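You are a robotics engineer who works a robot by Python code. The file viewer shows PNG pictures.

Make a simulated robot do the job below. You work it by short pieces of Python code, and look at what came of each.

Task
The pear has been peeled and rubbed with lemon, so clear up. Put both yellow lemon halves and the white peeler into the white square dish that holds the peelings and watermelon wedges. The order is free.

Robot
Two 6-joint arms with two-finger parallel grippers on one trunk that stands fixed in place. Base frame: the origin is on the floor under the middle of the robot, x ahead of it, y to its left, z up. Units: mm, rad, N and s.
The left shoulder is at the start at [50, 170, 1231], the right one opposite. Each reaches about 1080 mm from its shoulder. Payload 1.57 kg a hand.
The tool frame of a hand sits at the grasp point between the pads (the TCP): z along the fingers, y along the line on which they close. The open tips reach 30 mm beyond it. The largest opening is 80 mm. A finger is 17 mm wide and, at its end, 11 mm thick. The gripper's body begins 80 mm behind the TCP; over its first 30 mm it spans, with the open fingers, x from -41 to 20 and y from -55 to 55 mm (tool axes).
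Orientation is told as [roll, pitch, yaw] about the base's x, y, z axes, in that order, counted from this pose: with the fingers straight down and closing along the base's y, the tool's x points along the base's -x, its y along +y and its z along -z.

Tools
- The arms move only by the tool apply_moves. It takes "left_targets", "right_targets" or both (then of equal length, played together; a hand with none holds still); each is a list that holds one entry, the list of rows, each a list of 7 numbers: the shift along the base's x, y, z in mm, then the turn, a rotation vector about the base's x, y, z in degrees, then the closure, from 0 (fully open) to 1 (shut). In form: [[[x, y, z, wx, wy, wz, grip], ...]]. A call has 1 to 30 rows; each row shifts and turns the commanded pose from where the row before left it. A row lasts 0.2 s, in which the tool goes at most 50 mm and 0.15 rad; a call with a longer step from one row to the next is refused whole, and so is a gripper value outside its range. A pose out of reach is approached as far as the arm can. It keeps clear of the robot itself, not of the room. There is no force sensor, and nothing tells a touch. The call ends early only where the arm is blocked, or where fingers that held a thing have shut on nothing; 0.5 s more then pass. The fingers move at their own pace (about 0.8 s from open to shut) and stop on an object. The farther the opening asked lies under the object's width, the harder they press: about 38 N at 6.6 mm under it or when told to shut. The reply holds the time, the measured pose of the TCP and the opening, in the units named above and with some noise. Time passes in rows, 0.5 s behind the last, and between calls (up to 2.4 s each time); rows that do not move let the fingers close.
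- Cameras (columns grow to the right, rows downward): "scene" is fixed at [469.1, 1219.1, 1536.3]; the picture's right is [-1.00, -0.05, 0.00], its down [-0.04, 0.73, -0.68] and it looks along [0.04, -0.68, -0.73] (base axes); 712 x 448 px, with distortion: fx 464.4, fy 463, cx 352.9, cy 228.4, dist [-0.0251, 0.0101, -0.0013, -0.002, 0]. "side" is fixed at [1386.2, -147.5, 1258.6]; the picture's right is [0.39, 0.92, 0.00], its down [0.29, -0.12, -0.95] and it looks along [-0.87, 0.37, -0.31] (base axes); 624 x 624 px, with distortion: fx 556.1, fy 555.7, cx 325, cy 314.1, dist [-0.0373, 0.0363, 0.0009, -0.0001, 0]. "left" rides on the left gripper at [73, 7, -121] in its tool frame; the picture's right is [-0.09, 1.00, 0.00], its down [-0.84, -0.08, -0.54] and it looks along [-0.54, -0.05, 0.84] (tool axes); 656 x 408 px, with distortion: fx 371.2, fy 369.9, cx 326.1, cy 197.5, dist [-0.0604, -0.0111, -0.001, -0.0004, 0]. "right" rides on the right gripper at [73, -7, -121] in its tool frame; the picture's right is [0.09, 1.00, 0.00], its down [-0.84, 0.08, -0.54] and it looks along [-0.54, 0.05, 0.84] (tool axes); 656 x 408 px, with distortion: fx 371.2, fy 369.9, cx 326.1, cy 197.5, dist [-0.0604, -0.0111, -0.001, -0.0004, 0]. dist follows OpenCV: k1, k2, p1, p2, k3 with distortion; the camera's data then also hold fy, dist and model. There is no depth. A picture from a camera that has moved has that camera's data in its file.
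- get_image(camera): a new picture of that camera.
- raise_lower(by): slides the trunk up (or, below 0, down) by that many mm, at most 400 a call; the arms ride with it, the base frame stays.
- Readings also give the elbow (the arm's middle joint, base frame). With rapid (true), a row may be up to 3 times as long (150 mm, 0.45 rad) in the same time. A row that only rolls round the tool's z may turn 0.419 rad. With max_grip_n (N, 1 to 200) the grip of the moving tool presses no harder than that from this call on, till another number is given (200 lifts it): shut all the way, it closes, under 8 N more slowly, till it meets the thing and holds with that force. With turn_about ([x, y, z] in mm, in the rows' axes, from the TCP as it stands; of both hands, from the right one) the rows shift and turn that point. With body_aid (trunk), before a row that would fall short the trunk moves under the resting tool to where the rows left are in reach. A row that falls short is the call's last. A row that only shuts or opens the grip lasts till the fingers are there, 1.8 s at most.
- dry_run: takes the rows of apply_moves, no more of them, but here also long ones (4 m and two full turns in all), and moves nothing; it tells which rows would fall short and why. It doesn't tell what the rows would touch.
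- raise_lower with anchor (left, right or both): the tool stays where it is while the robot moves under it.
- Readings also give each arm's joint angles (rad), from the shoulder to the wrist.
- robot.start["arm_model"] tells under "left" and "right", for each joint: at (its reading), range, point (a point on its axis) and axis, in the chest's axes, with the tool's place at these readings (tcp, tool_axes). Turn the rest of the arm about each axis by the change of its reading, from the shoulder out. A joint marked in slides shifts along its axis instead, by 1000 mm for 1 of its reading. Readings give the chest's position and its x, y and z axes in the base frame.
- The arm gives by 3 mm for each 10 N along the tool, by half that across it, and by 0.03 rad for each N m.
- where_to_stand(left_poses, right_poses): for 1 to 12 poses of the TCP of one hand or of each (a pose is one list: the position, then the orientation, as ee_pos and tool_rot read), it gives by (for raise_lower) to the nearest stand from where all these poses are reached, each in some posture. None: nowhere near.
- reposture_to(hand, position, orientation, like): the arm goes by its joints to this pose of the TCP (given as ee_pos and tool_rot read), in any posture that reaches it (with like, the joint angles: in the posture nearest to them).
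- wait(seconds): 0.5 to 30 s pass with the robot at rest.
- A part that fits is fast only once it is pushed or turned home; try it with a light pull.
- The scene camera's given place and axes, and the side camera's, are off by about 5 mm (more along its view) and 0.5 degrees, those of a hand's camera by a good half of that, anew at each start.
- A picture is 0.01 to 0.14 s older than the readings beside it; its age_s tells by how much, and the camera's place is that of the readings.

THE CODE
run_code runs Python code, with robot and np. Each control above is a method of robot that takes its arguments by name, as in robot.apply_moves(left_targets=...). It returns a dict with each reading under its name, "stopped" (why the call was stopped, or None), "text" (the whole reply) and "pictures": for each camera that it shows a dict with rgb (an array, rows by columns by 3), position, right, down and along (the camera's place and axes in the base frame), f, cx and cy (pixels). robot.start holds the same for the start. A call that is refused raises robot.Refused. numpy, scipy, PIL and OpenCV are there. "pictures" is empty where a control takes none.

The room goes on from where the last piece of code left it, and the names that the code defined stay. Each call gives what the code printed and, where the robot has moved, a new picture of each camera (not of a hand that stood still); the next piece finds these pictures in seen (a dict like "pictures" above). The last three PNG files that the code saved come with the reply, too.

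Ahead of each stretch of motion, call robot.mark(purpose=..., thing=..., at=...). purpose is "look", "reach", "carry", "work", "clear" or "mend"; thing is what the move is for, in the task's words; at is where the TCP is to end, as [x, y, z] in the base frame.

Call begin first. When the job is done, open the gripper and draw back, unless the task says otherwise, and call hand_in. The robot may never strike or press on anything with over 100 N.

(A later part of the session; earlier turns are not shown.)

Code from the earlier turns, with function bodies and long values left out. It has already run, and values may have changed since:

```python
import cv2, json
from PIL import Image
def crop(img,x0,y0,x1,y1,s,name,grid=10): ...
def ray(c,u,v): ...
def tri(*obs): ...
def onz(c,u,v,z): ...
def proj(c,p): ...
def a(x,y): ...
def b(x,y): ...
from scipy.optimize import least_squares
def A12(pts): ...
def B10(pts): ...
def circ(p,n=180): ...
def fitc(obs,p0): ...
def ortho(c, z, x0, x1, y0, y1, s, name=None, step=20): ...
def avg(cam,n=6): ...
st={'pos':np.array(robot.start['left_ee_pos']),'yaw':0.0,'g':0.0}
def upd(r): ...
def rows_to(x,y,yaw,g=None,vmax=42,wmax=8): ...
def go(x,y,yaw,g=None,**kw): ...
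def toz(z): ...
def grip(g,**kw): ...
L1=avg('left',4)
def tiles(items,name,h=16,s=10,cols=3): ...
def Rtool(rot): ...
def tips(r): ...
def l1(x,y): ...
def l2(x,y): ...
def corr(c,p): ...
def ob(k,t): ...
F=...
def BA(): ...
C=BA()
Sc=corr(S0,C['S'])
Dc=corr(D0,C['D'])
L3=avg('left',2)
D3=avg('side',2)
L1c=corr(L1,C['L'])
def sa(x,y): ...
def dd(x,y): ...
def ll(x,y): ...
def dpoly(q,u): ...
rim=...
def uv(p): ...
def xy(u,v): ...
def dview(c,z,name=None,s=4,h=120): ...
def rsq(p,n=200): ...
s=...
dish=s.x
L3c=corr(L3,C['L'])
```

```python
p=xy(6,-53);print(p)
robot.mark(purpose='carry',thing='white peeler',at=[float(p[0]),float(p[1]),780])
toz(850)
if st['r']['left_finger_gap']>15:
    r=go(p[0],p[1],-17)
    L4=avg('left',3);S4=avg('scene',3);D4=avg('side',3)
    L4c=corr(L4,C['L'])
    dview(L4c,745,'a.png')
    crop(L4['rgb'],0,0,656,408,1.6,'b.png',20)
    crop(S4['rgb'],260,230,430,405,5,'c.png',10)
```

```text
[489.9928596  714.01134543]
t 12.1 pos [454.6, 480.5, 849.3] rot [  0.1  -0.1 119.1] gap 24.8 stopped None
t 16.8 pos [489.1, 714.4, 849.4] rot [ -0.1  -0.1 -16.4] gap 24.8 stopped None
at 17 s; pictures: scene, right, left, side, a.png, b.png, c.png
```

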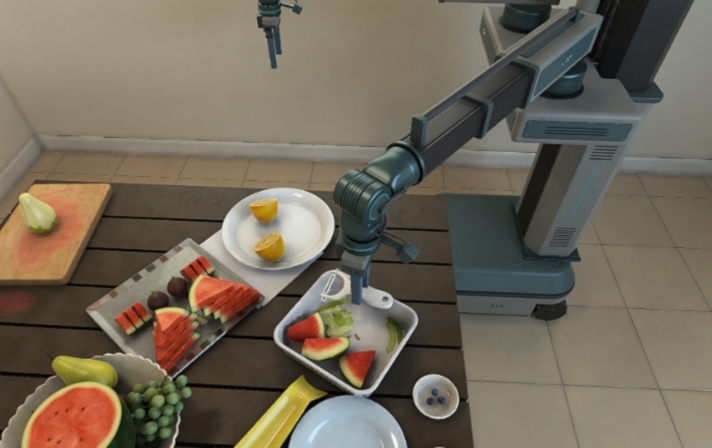

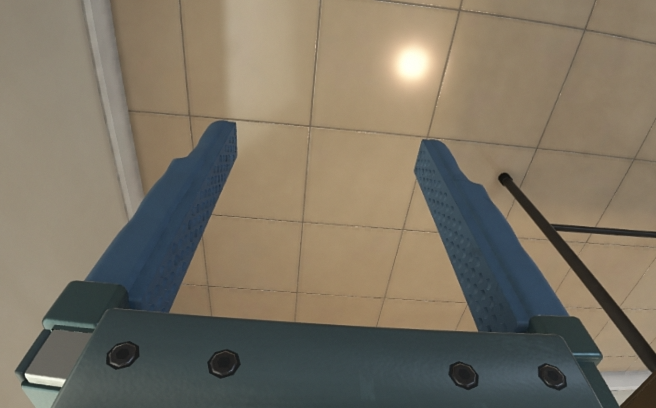

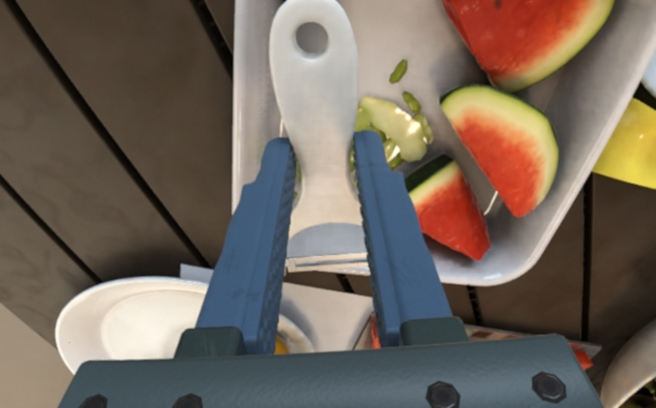

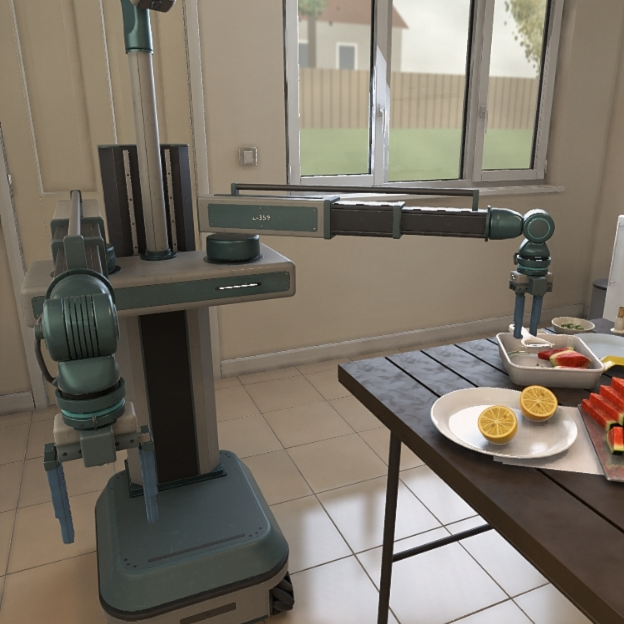

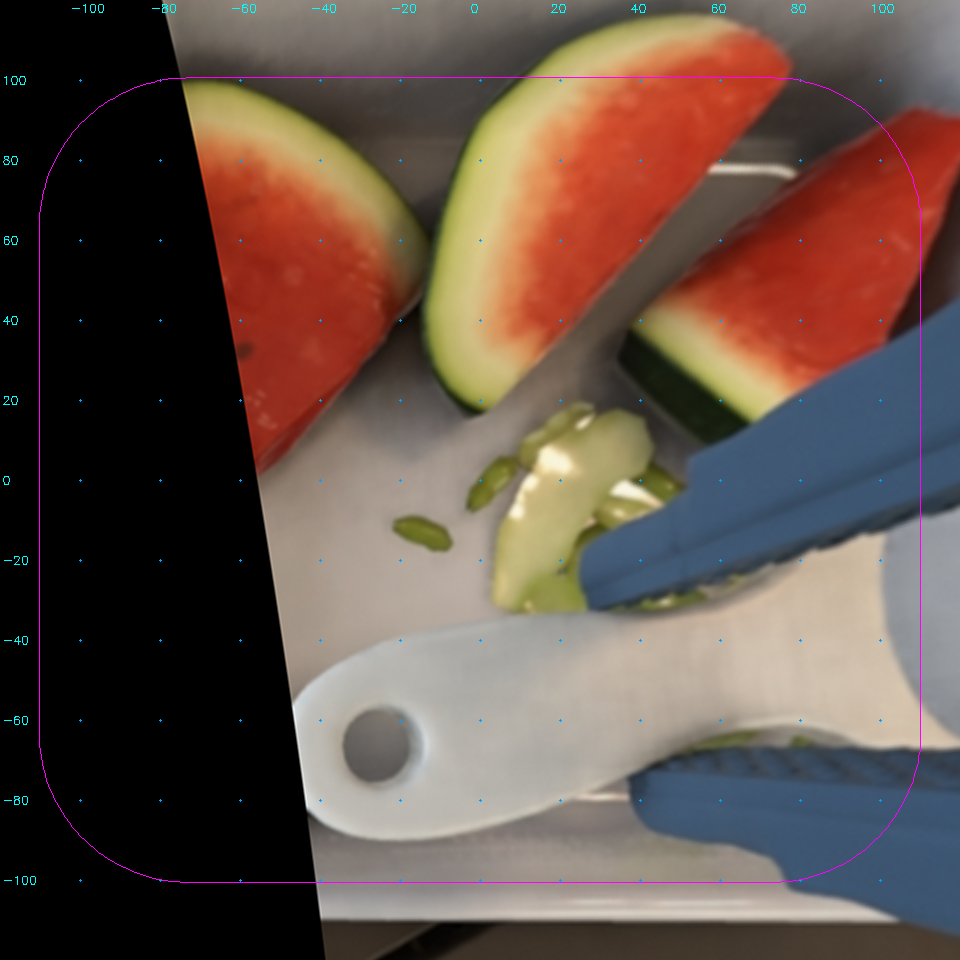

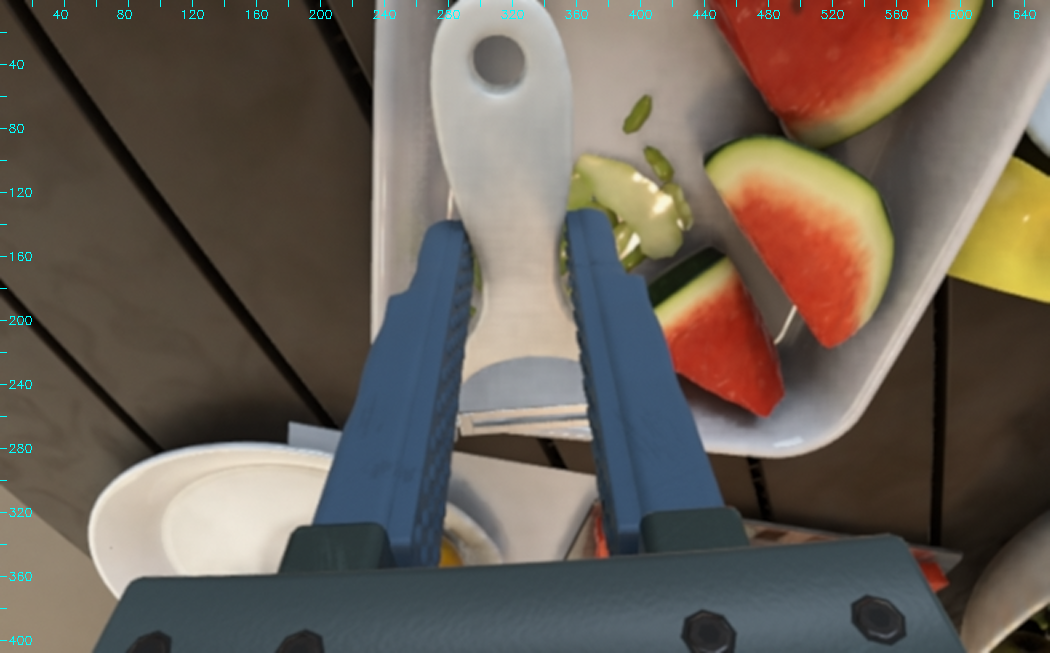

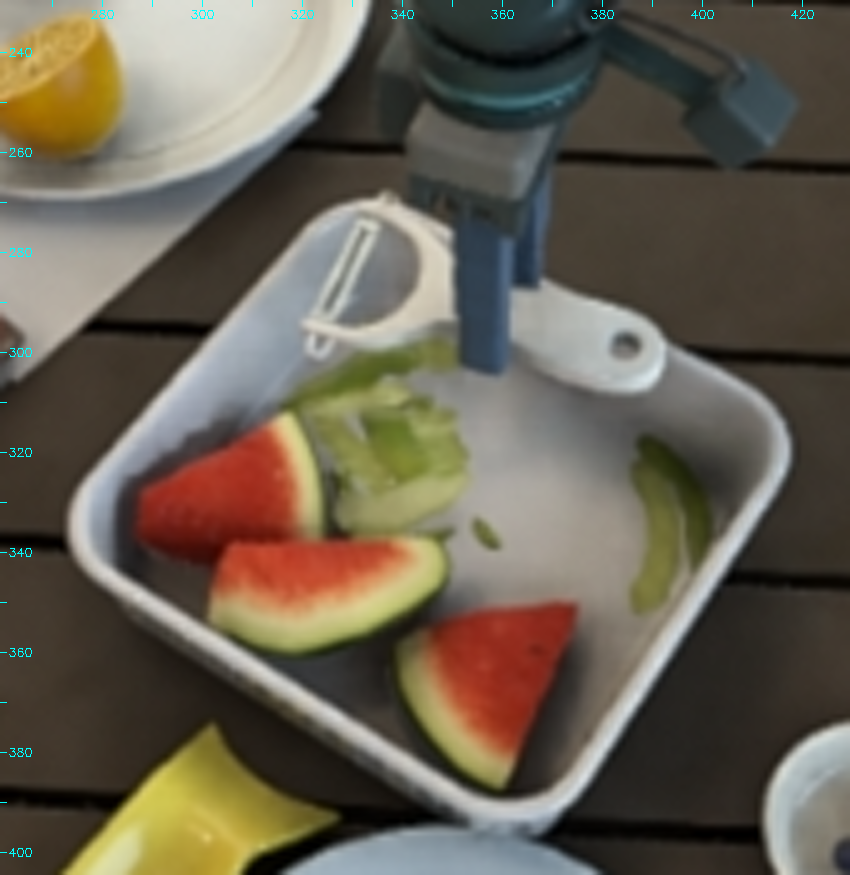

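```python
def s5(x,y): return (Sc,260+x/5-.5,230+y/5-.5)
for n,x,y,z in (('ear+',318,359,823),('ear-',387,191,823),('tip+',302,326,824),('tip-',357,210,824),('end',665,355,828),('hole',626,346,828),('side',615,305,828)):
    print(n,uv(onz(*s5(x,y),z)))
def l4(x,y): return (L4c,x/1.6-.5,y/1.6-.5)
for n,o in (('bit',(s5(486,533),l4(637,114),dd(380,317))),('peel top end',(s5(338,527),l4(674,253),ll(398,322))),('peel other end',(s5(468,480),l4(581,156))),('w2 end',(s5(443,540),l4(706,163))),('seed',(s5(537,650),l4(798,7))),('w3 c2',(ll(371,388),l4(727,255))),('w3 tip',(ll(124,358),l4(768,417),s5(140,490)))):
    p,e=tri(*o);print(n,p,e,uv(p))
print(uv(onz(*l4(373,200),786)),uv(onz(*l4(930,280),786)),uv(onz(*l4(720,453),786)),uv(st['pos']))
print('w3 corner top',[uv(onz(*ll(330,233),z)) for z in (750,760,770)],[uv(onz(*ll(305,266),z)) for z in (760,770,780)],[uv(onz(*s5(285,413),z)) for z in (760,770,780)])
```

```text
ear+ [49.9 -1.3]
ear- [ 73.2 -79.3]
tip+ [62.9 -9.4]
tip- [ 77.1 -64.7]
end [-56.5 -69.1]
hole [-42.7 -64.7]
side [-30.  -78.2]
bit [491.5 759.2 744.3] [0.8, 0.9, 0.5] [-15.3 -13.1]
peel top end [550.3 758.8 746.3] [3.6, 2.9, 1.3] [35.8 16. ]
peel other end [499.9 734.2 740.5] [0.8, 0.8] [  4.5 -30.6]
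w2 end [508.1 775.1 766.7] [2.2, 2.2] [-8.9  8.9]
seed [471.2 815.4 760.8] [1.6, 1.6] [-61.1  25.3]
w3 c2 [551.4 774.5 763.1] [0.1, 0.1] [28.8 30.1]
w3 tip [618.2 772.1 785.9] [0.3, 1.0, 0.8] [87.9 61.5]
[  14.9 -101.5] [17.2 98. ] [112.2  48.6] [  5.  -53.1]
w3 corner top [array([72.5,  4.6]), array([74.2, -3.8]), array([ 76. , -12.3])] [array([71.2, 12.1]), array([73. ,  3.2]), array([74.8, -5.6])] [array([73.3, -6.6]), array([69.1, -1.8]), array([64.7,  3.1])]
at 17 s; pictures: none, as the robot has not moved
```

```python
r=toz(779.5)
L5=avg('left',2);S5=avg('scene',3)
crop(S5['rgb'],260,230,430,405,5,'c.png',10)
```

```text
t 18.1 pos [489.5, 713.8, 779.1] rot [ -0.1   0.1 -17.2] gap 24.8 stopped None
at 18 s; pictures: scene, right, left, side, c.png
```

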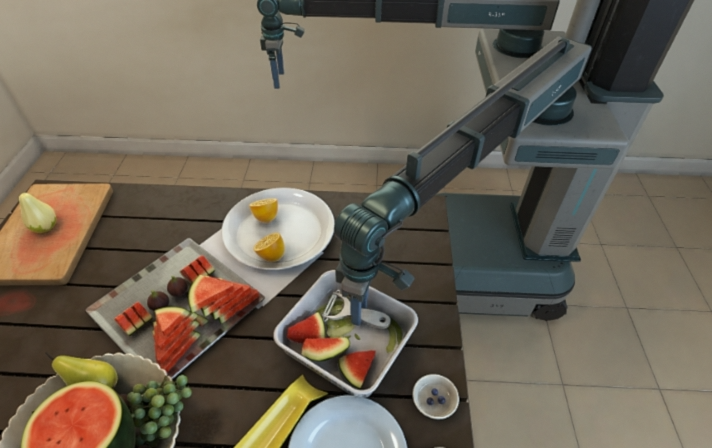

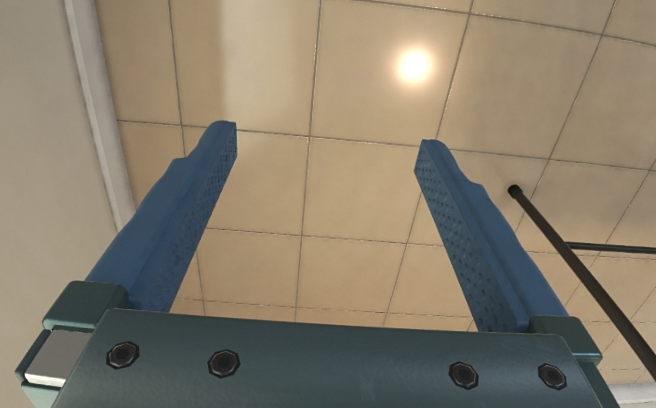

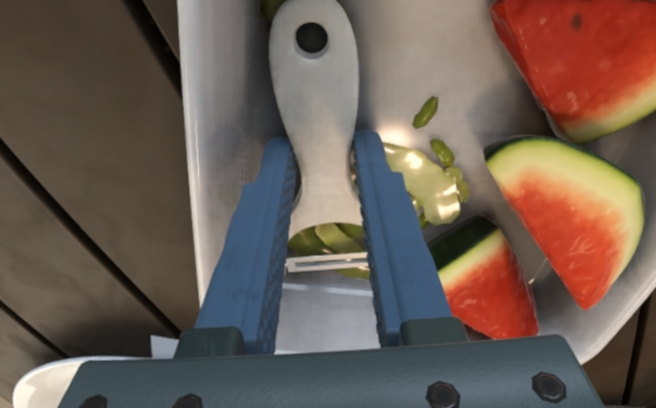

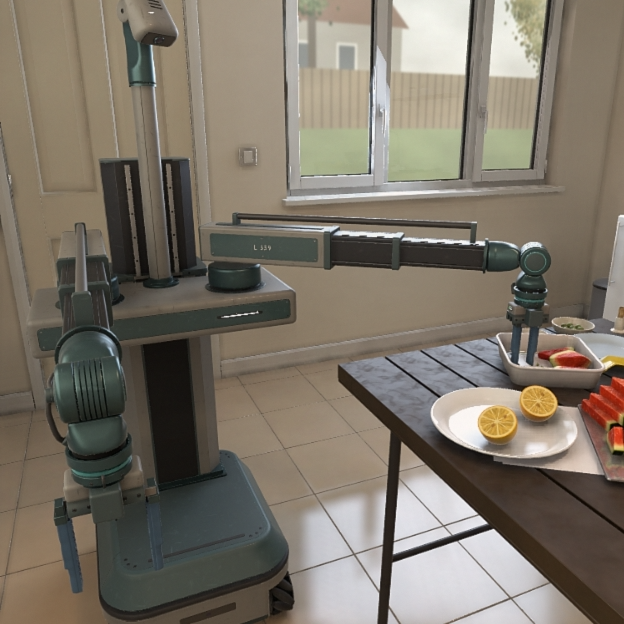

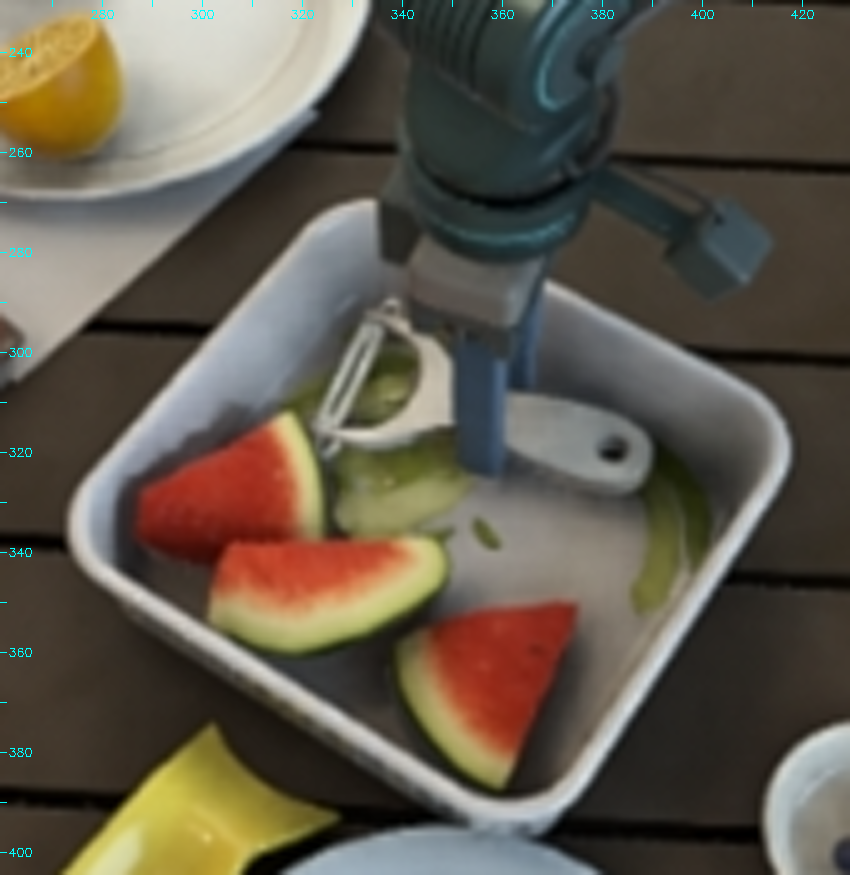

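```python
robot.mark(purpose='clear',thing='white peeler',at=[490,714,870])
grip(0.53)
toz(870)
L6=avg('left',2);S6=avg('scene',3)
crop(S6['rgb'],260,230,430,405,5,'a.png',10)
az=np.radians(-67);g1=np.array([725.8,446.2])-4*np.array([np.cos(az),np.sin(az)])
robot.mark(purpose='reach',thing='yellow lemon half',at=[float(g1[0]),float(g1[1]),802])
go(g1[0],g1[1],113,0.0)
L7=avg('left',3);S7=avg('scene',3)
crop(L7['rgb'],200,20,460,260,4,'b.png',10)
ortho(corr(L7,C['L']),787,660,790,390,520,6,'c.png',10);
```

```text
t 19.2 pos [489.2, 713.3, 779.1] rot [ -0.2   0.1 -17.2] gap 37.8 stopped None
t 20.8 pos [489.5, 714.2, 869.6] rot [ -0.2   0.1 -17.2] gap 37.8 stopped None
t 25.4 pos [723.0, 449.1, 869.3] rot [  0.2  -0.3 113. ] gap 78.6 stopped None
at 25 s; pictures: scene, right, left, side, a.png, b.png, c.png
```

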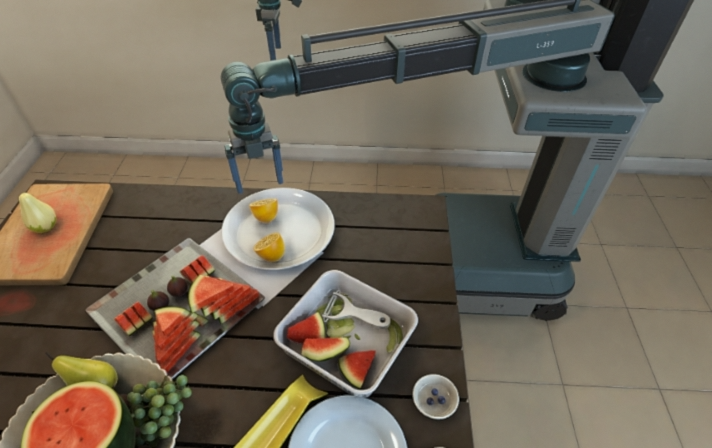

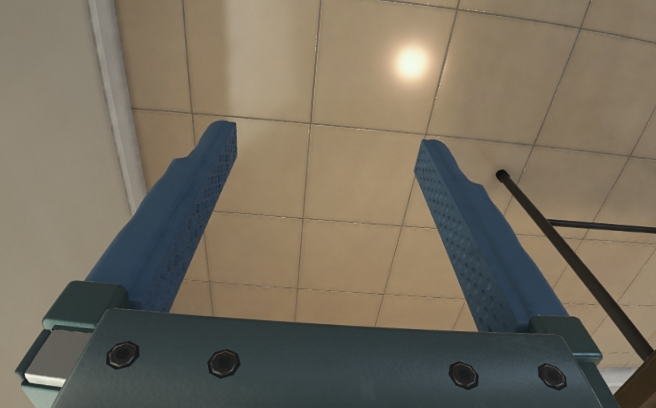

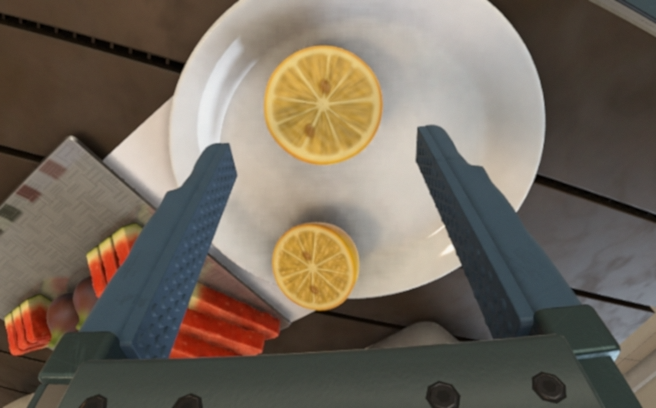

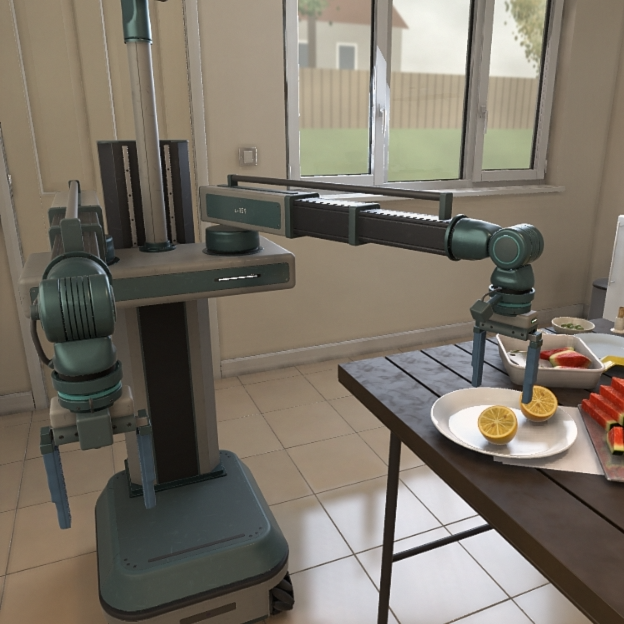

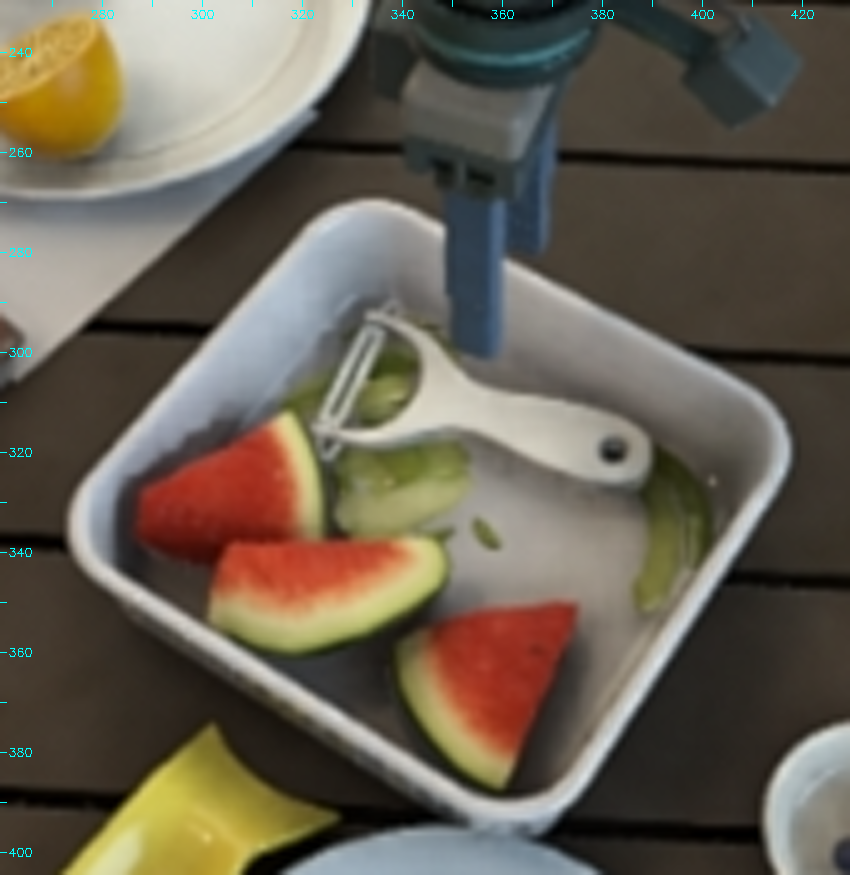

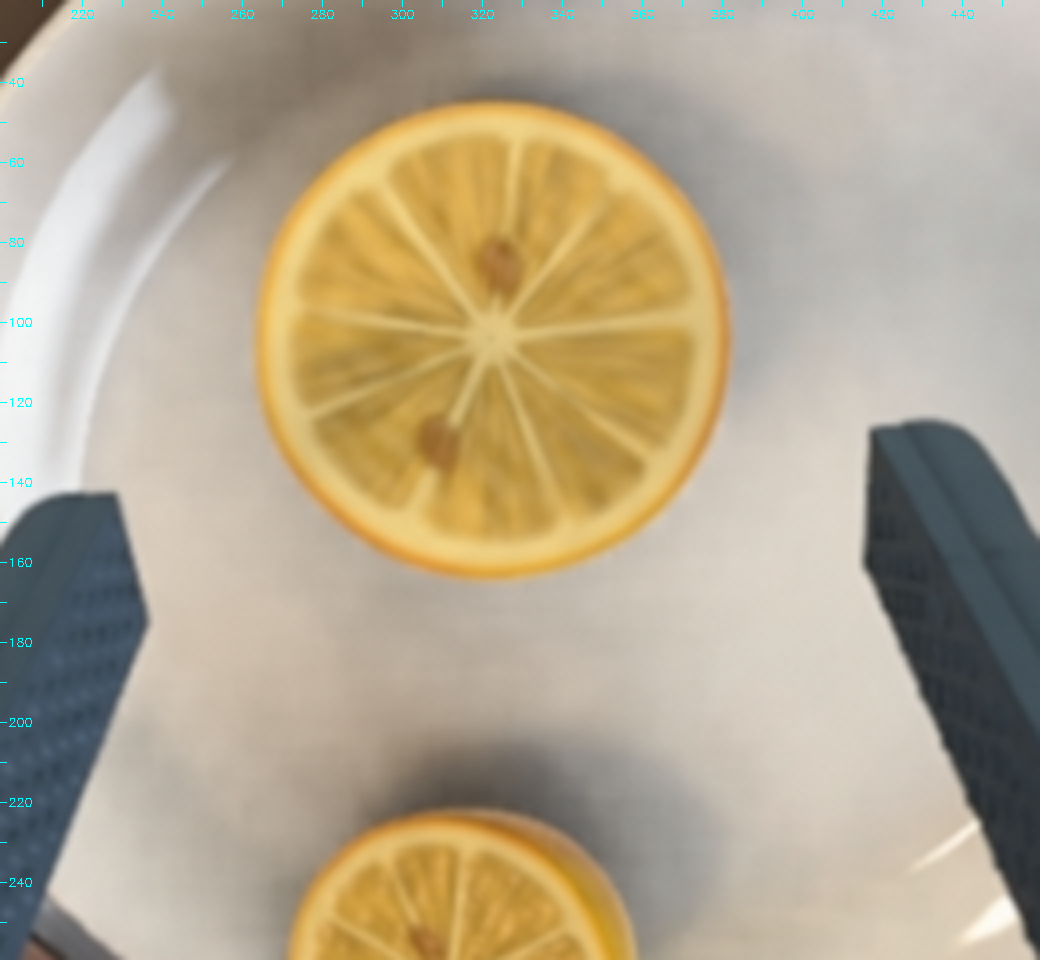

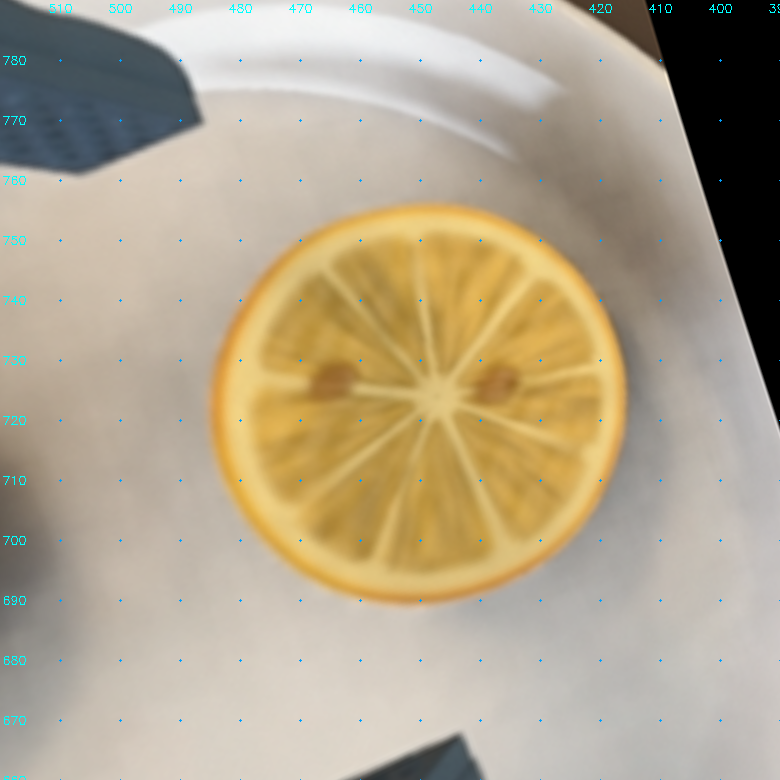

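```python
L7c=corr(L7,C['L'])
print('lem1',tri((L7c,200+492/4-.5,20+338/4-.5),(Sc,)+F['lem1'][0][2:],(Dc,)+F['lem1'][1][2:]))
print('lem2',tri((L7c,312,269),(L1c,30.5,33.5),(Sc,)+F['lem2'][1][2:],(Dc,)+F['lem2'][2][2:]))
toz(801)
grip(1.0,max_grip_n=15)
L8=avg('left',2);D8=avg('side',2)
crop(D8['rgb'],450,365,580,465,8,'a.png',5)
dview(corr(S7,C['S']),752,'b.png');
```

```text
lem1 (array([724.9, 446.7, 787.3]), [1.0, 0.7, 0.9])
lem2 (array([695. , 566.9, 787.8]), [2.0, 1.3, 0.4, 1.3])
t 26.7 pos [723.7, 450.3, 801.6] rot [  0.2  -0.3 112.9] gap 78.6 stopped None
t 28.7 pos [723.7, 450.3, 801.6] rot [ -0.1  -0.1 113.4] gap 61.6 stopped None
at 29 s; pictures: scene, right, left, side, a.png, b.png
```

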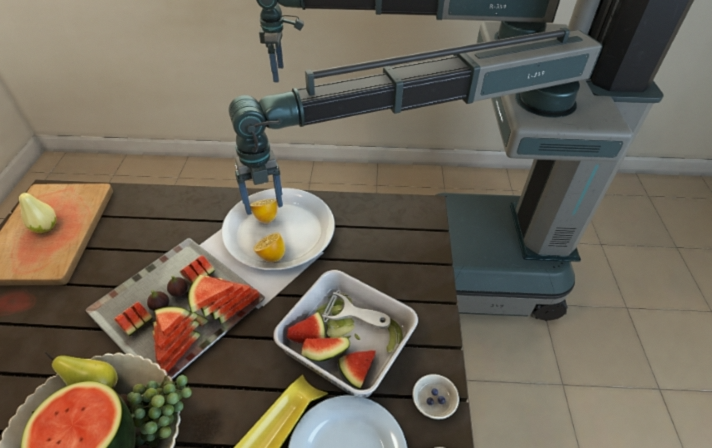

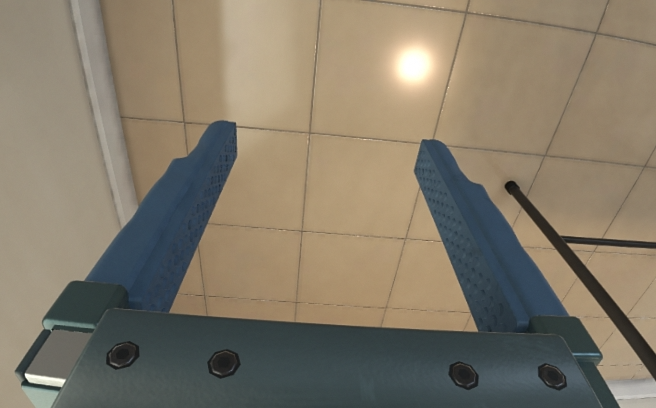

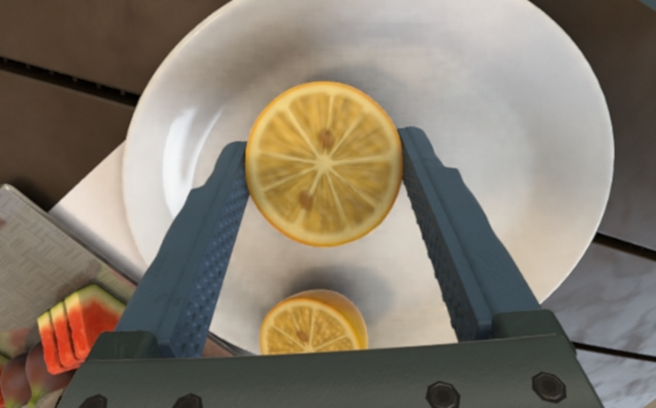

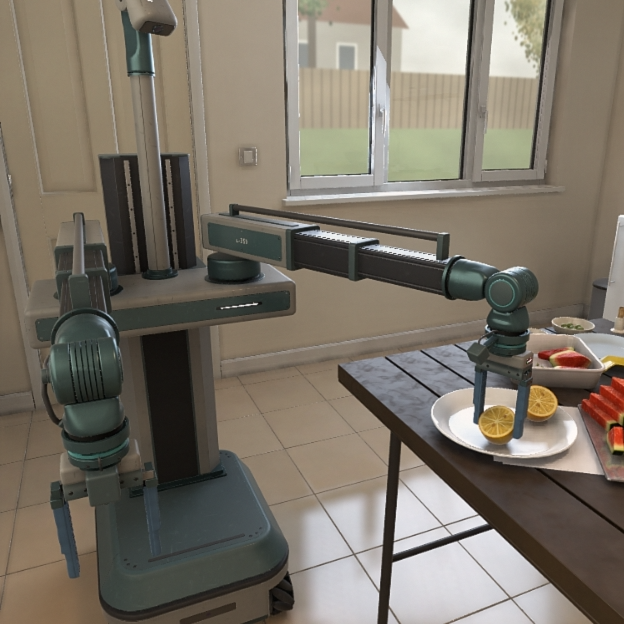

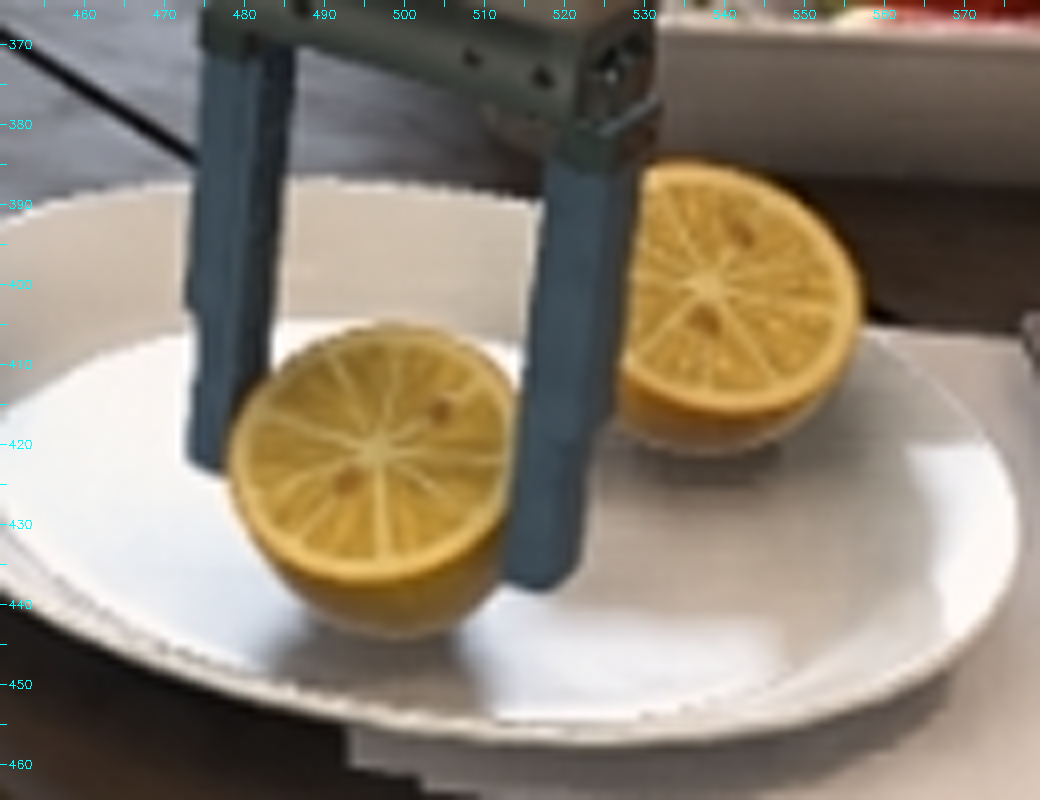

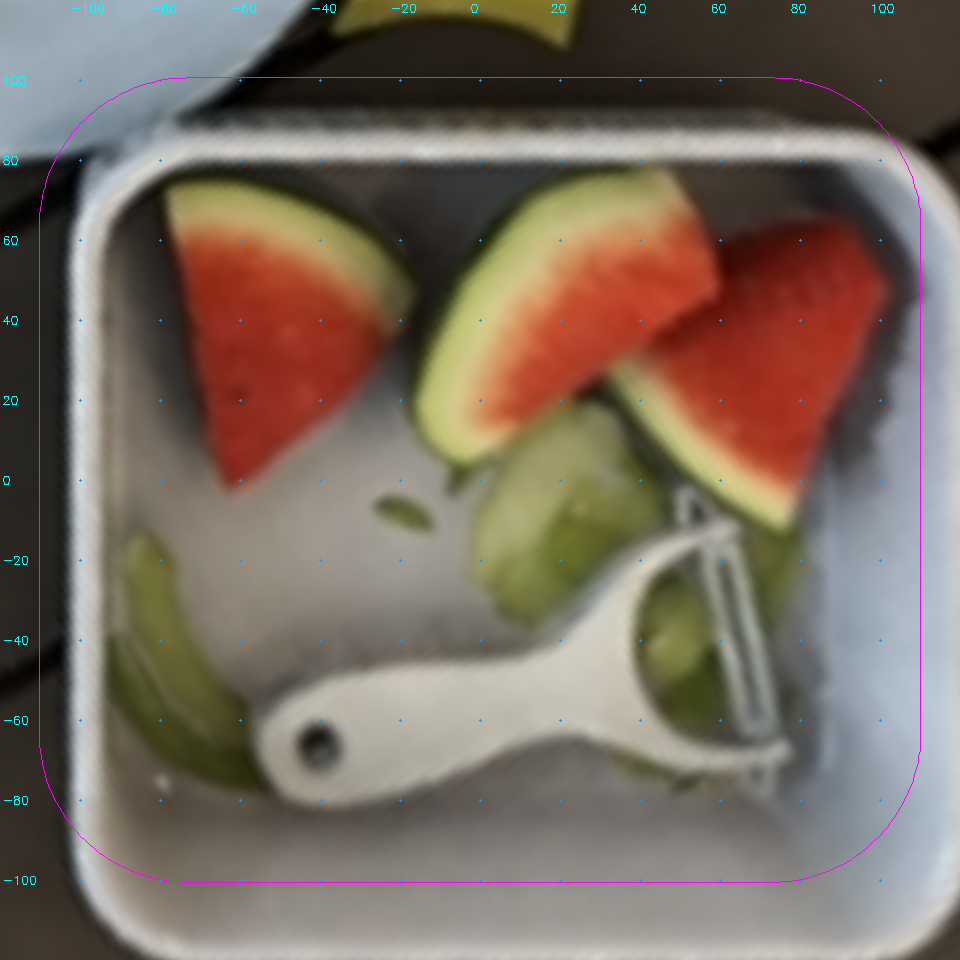

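```python
p=xy(17,-16);print(p)
robot.mark(purpose='carry',thing='yellow lemon half',at=[float(p[0]),float(p[1]),802])
toz(885)
if st['r']['left_finger_gap']>55:
    r=go(p[0],p[1],53,vmax=38)
    L9=avg('left',3);S9=avg('scene',3);D9=avg('side',3)
    crop(D9['rgb'],485,280,615,392,8,'a.png',5)
    crop(S9['rgb'],260,230,430,405,5,'c.png',10)
    print(uv(st['pos']))
```

```text
[518.0490356  740.52268241]
t 30.2 pos [722.4, 449.7, 886.3] rot [ -0.1  -0.1 113.4] gap 61.6 stopped None
t 33.0 pos [519.4, 741.8, 884.3] rot [-0.1 -0.2 53. ] gap 61.4 stopped None
[ 17.5 -14.2]
at 33 s; pictures: scene, right, left, side, a.png, c.png
```

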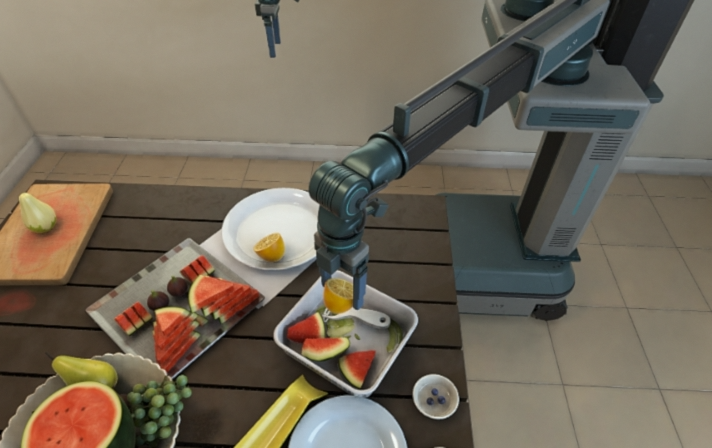

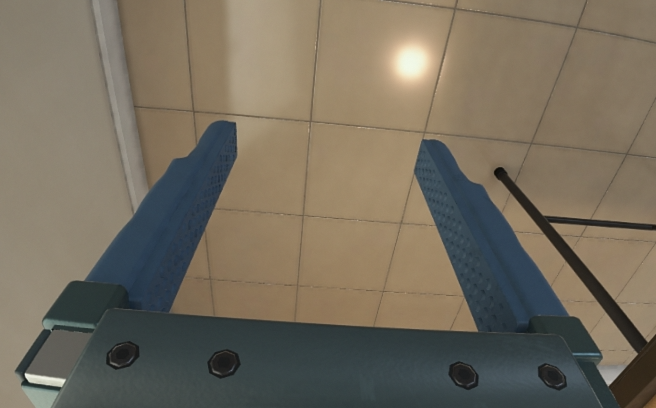

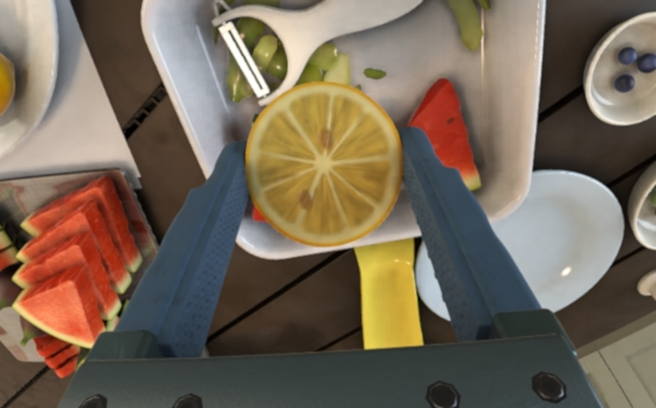

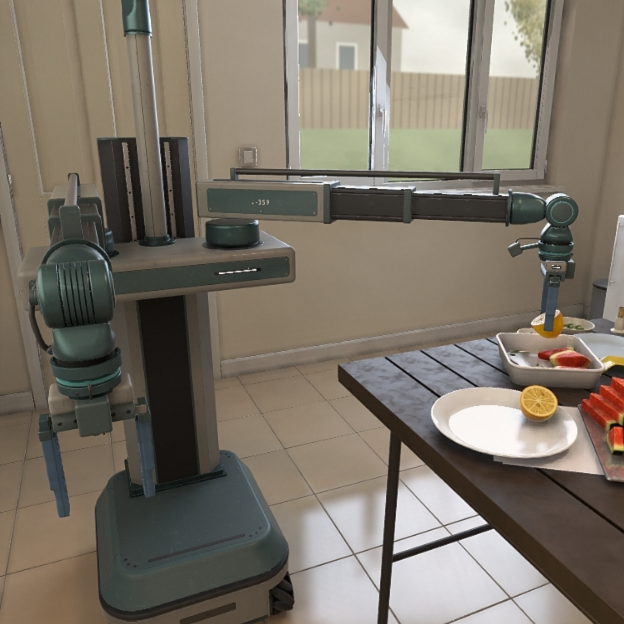

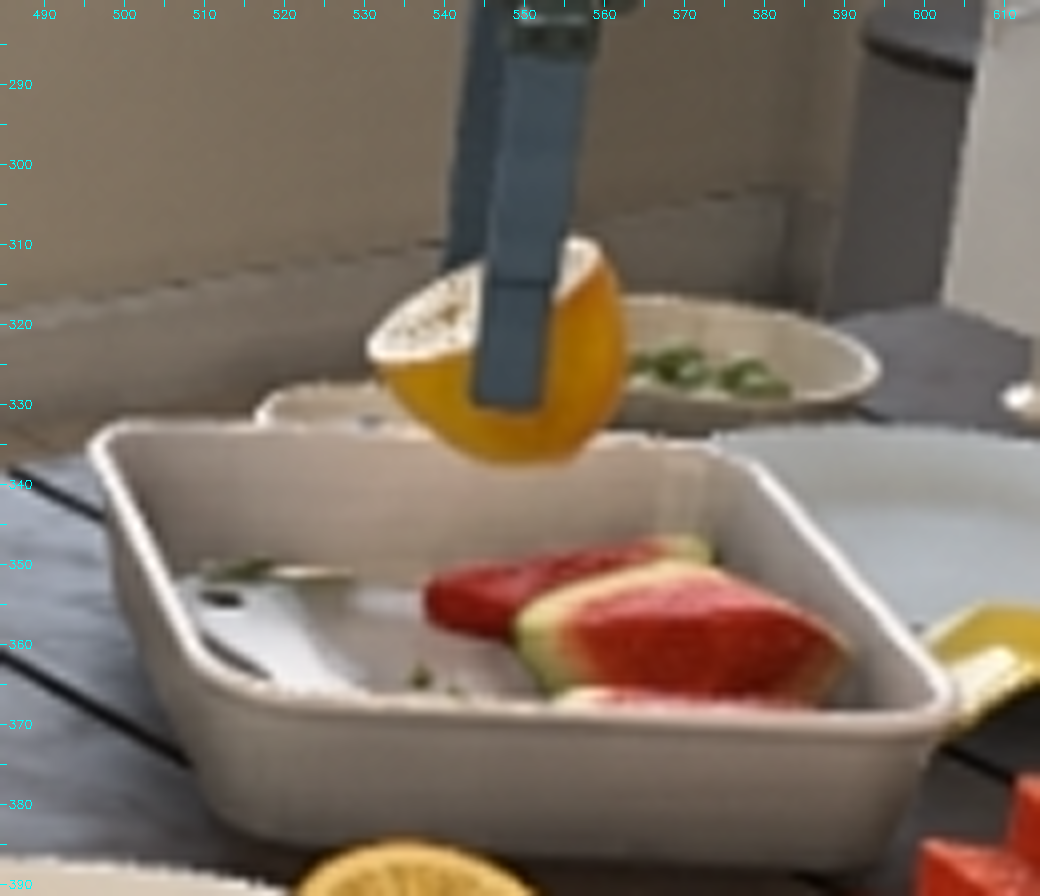

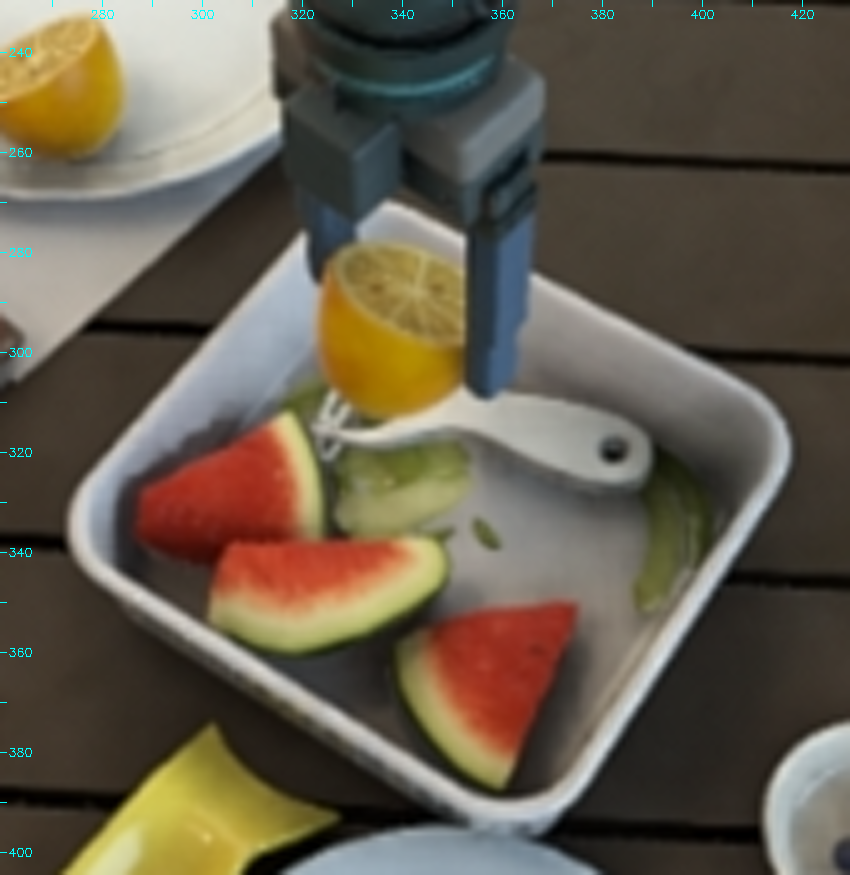

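```python
o,d=ray(Dc,549.5,337.4);q=st['pos'][:2]+5*np.array([np.cos(.925),np.sin(.925)])
t=((q-o[:2])@d[:2])/(d[:2]@d[:2]);hang=st['pos'][2]-(o[2]+t*d[2])-1.5;print('hang',hang)
zt=float(np.clip(747+hang,798,806));print(zt)
toz(zt)
L10=avg('left',2);S10=avg('scene',3);D10=avg('side',3)
crop(D10['rgb'],485,300,615,392,8,'a.png',5)
crop(S10['rgb'],260,230,430,405,5,'c.png',10)
```

```text
hang 58.59425033773641
805.5942503377364
t 34.5 pos [518.5, 741.0, 805.2] rot [ 0.  -0.2 53. ] gap 61.4 stopped None
at 34 s; pictures: scene, right, left, side, a.png, c.png
```

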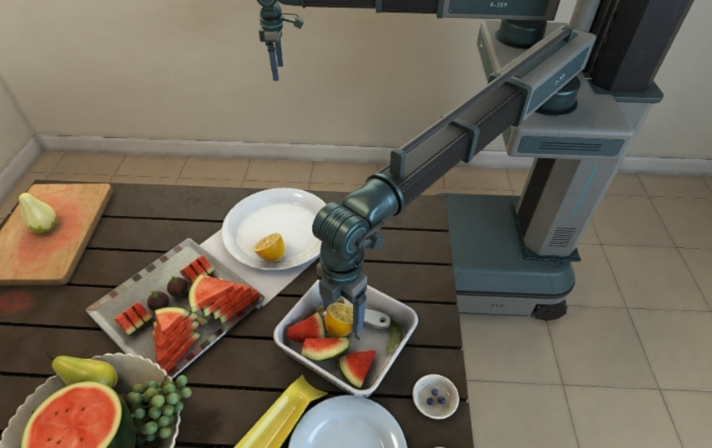

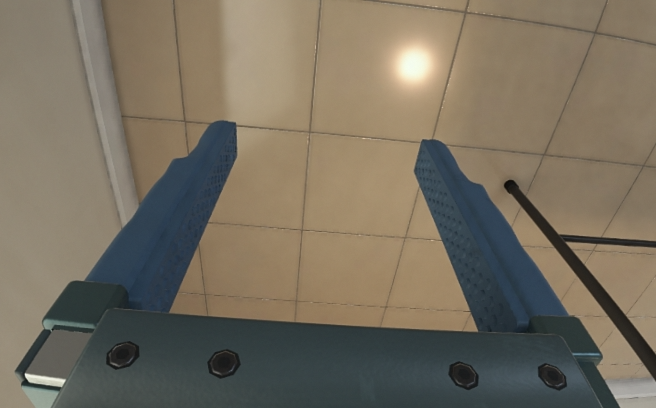

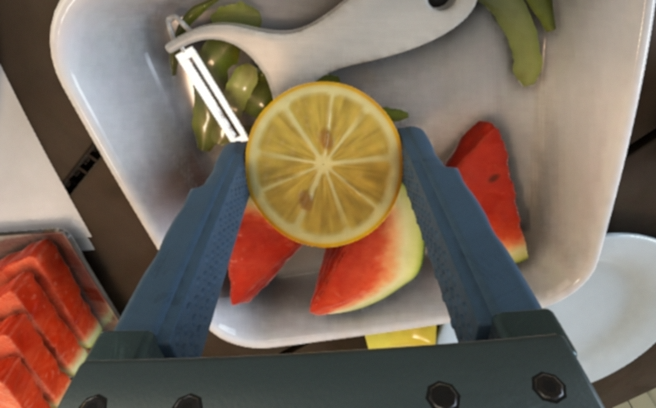

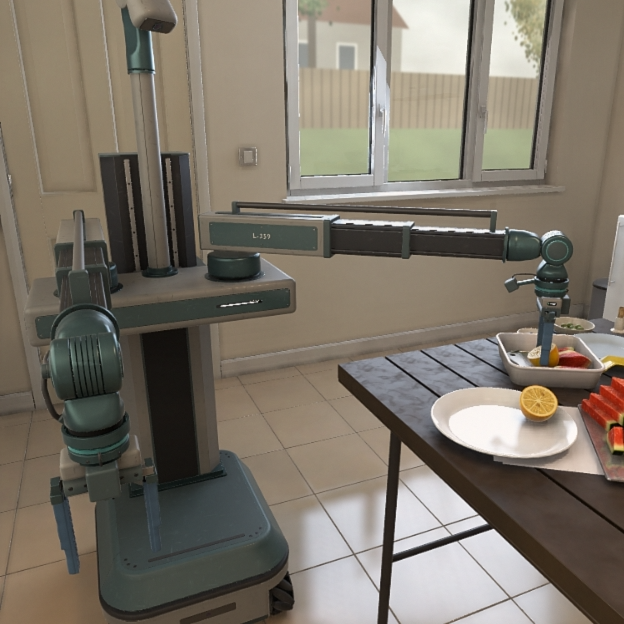

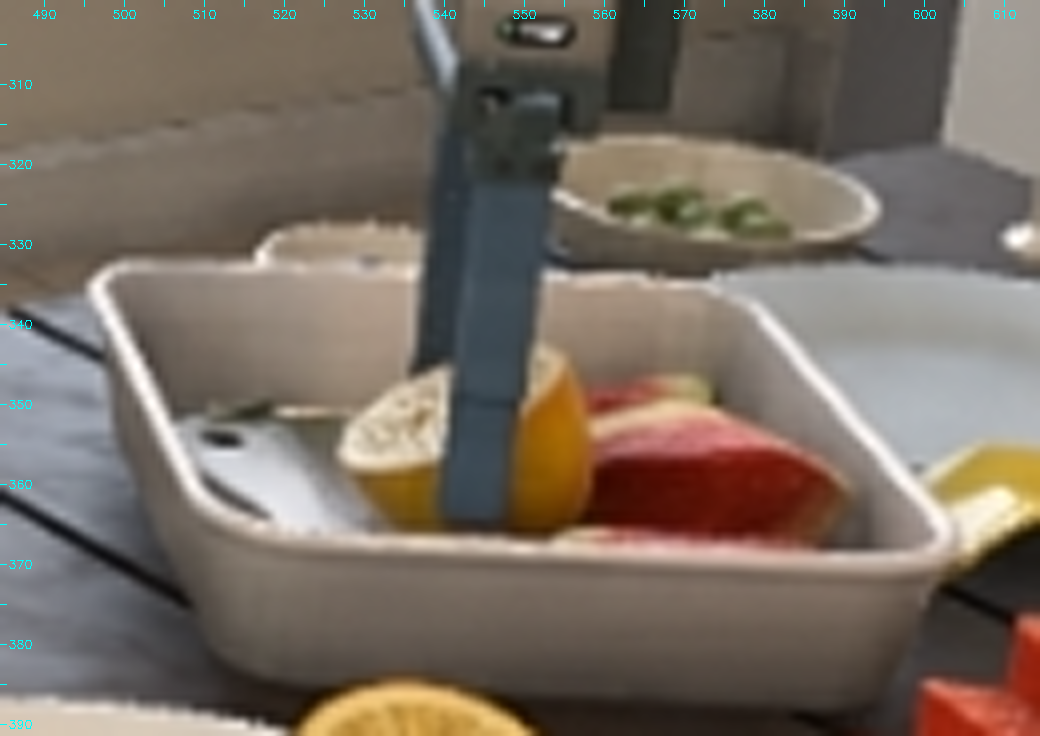

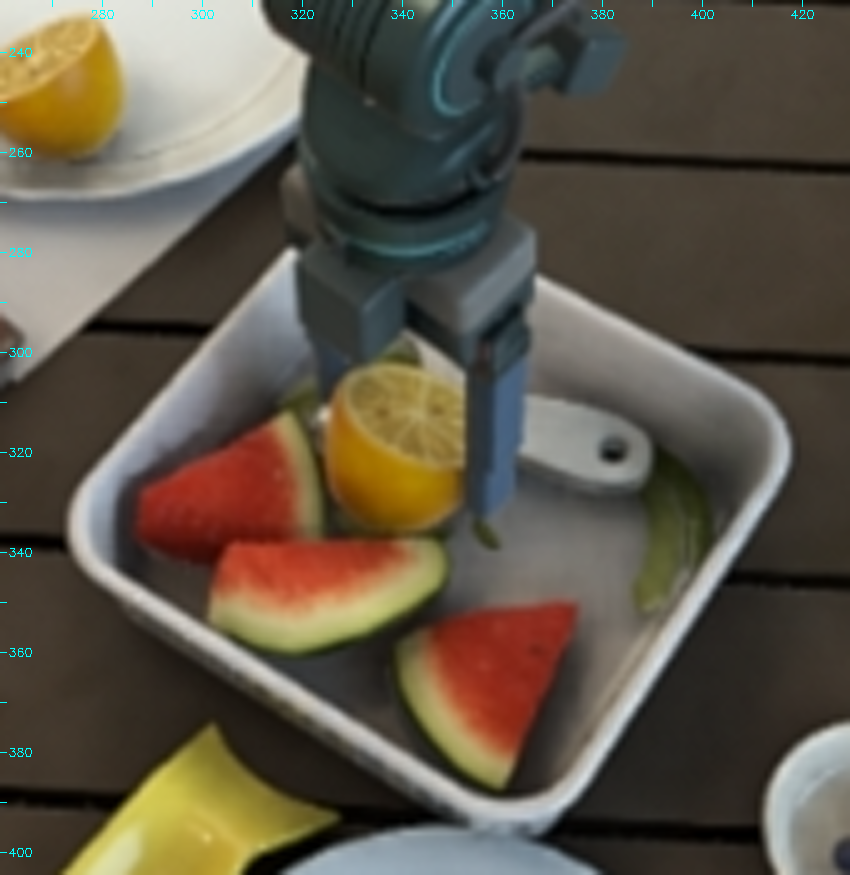

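```python
robot.mark(purpose='clear',thing='yellow lemon half',at=[518,741,865])
grip(0.0)
toz(865)
L11=avg('left',2)
robot.mark(purpose='reach',thing='second yellow lemon half',at=[692,569,802])
go(692,568.5,-32,0.0)
L12=avg('left',3);S12=avg('scene',3);D12=avg('side',3)
crop(L11['rgb'],0,0,656,408,1.6,'a.png',20)
dview(corr(S12,C['S']),775,'b.png')
ortho(corr(L12,C['L']),787.5,630,760,500,630,6,'c.png',10);
```

```text
t 35.4 pos [518.3, 740.6, 805.3] rot [ 0.  -0.1 53. ] gap 79.6 stopped None
t 36.7 pos [519.1, 741.2, 865.3] rot [ 0.  -0.1 53. ] gap 79.6 stopped None
t 39.8 pos [692.3, 567.9, 865.7] rot [  0.3   0.  -32.1] gap 79.6 stopped None
at 40 s; pictures: scene, right, left, side, a.png, b.png, c.png
```

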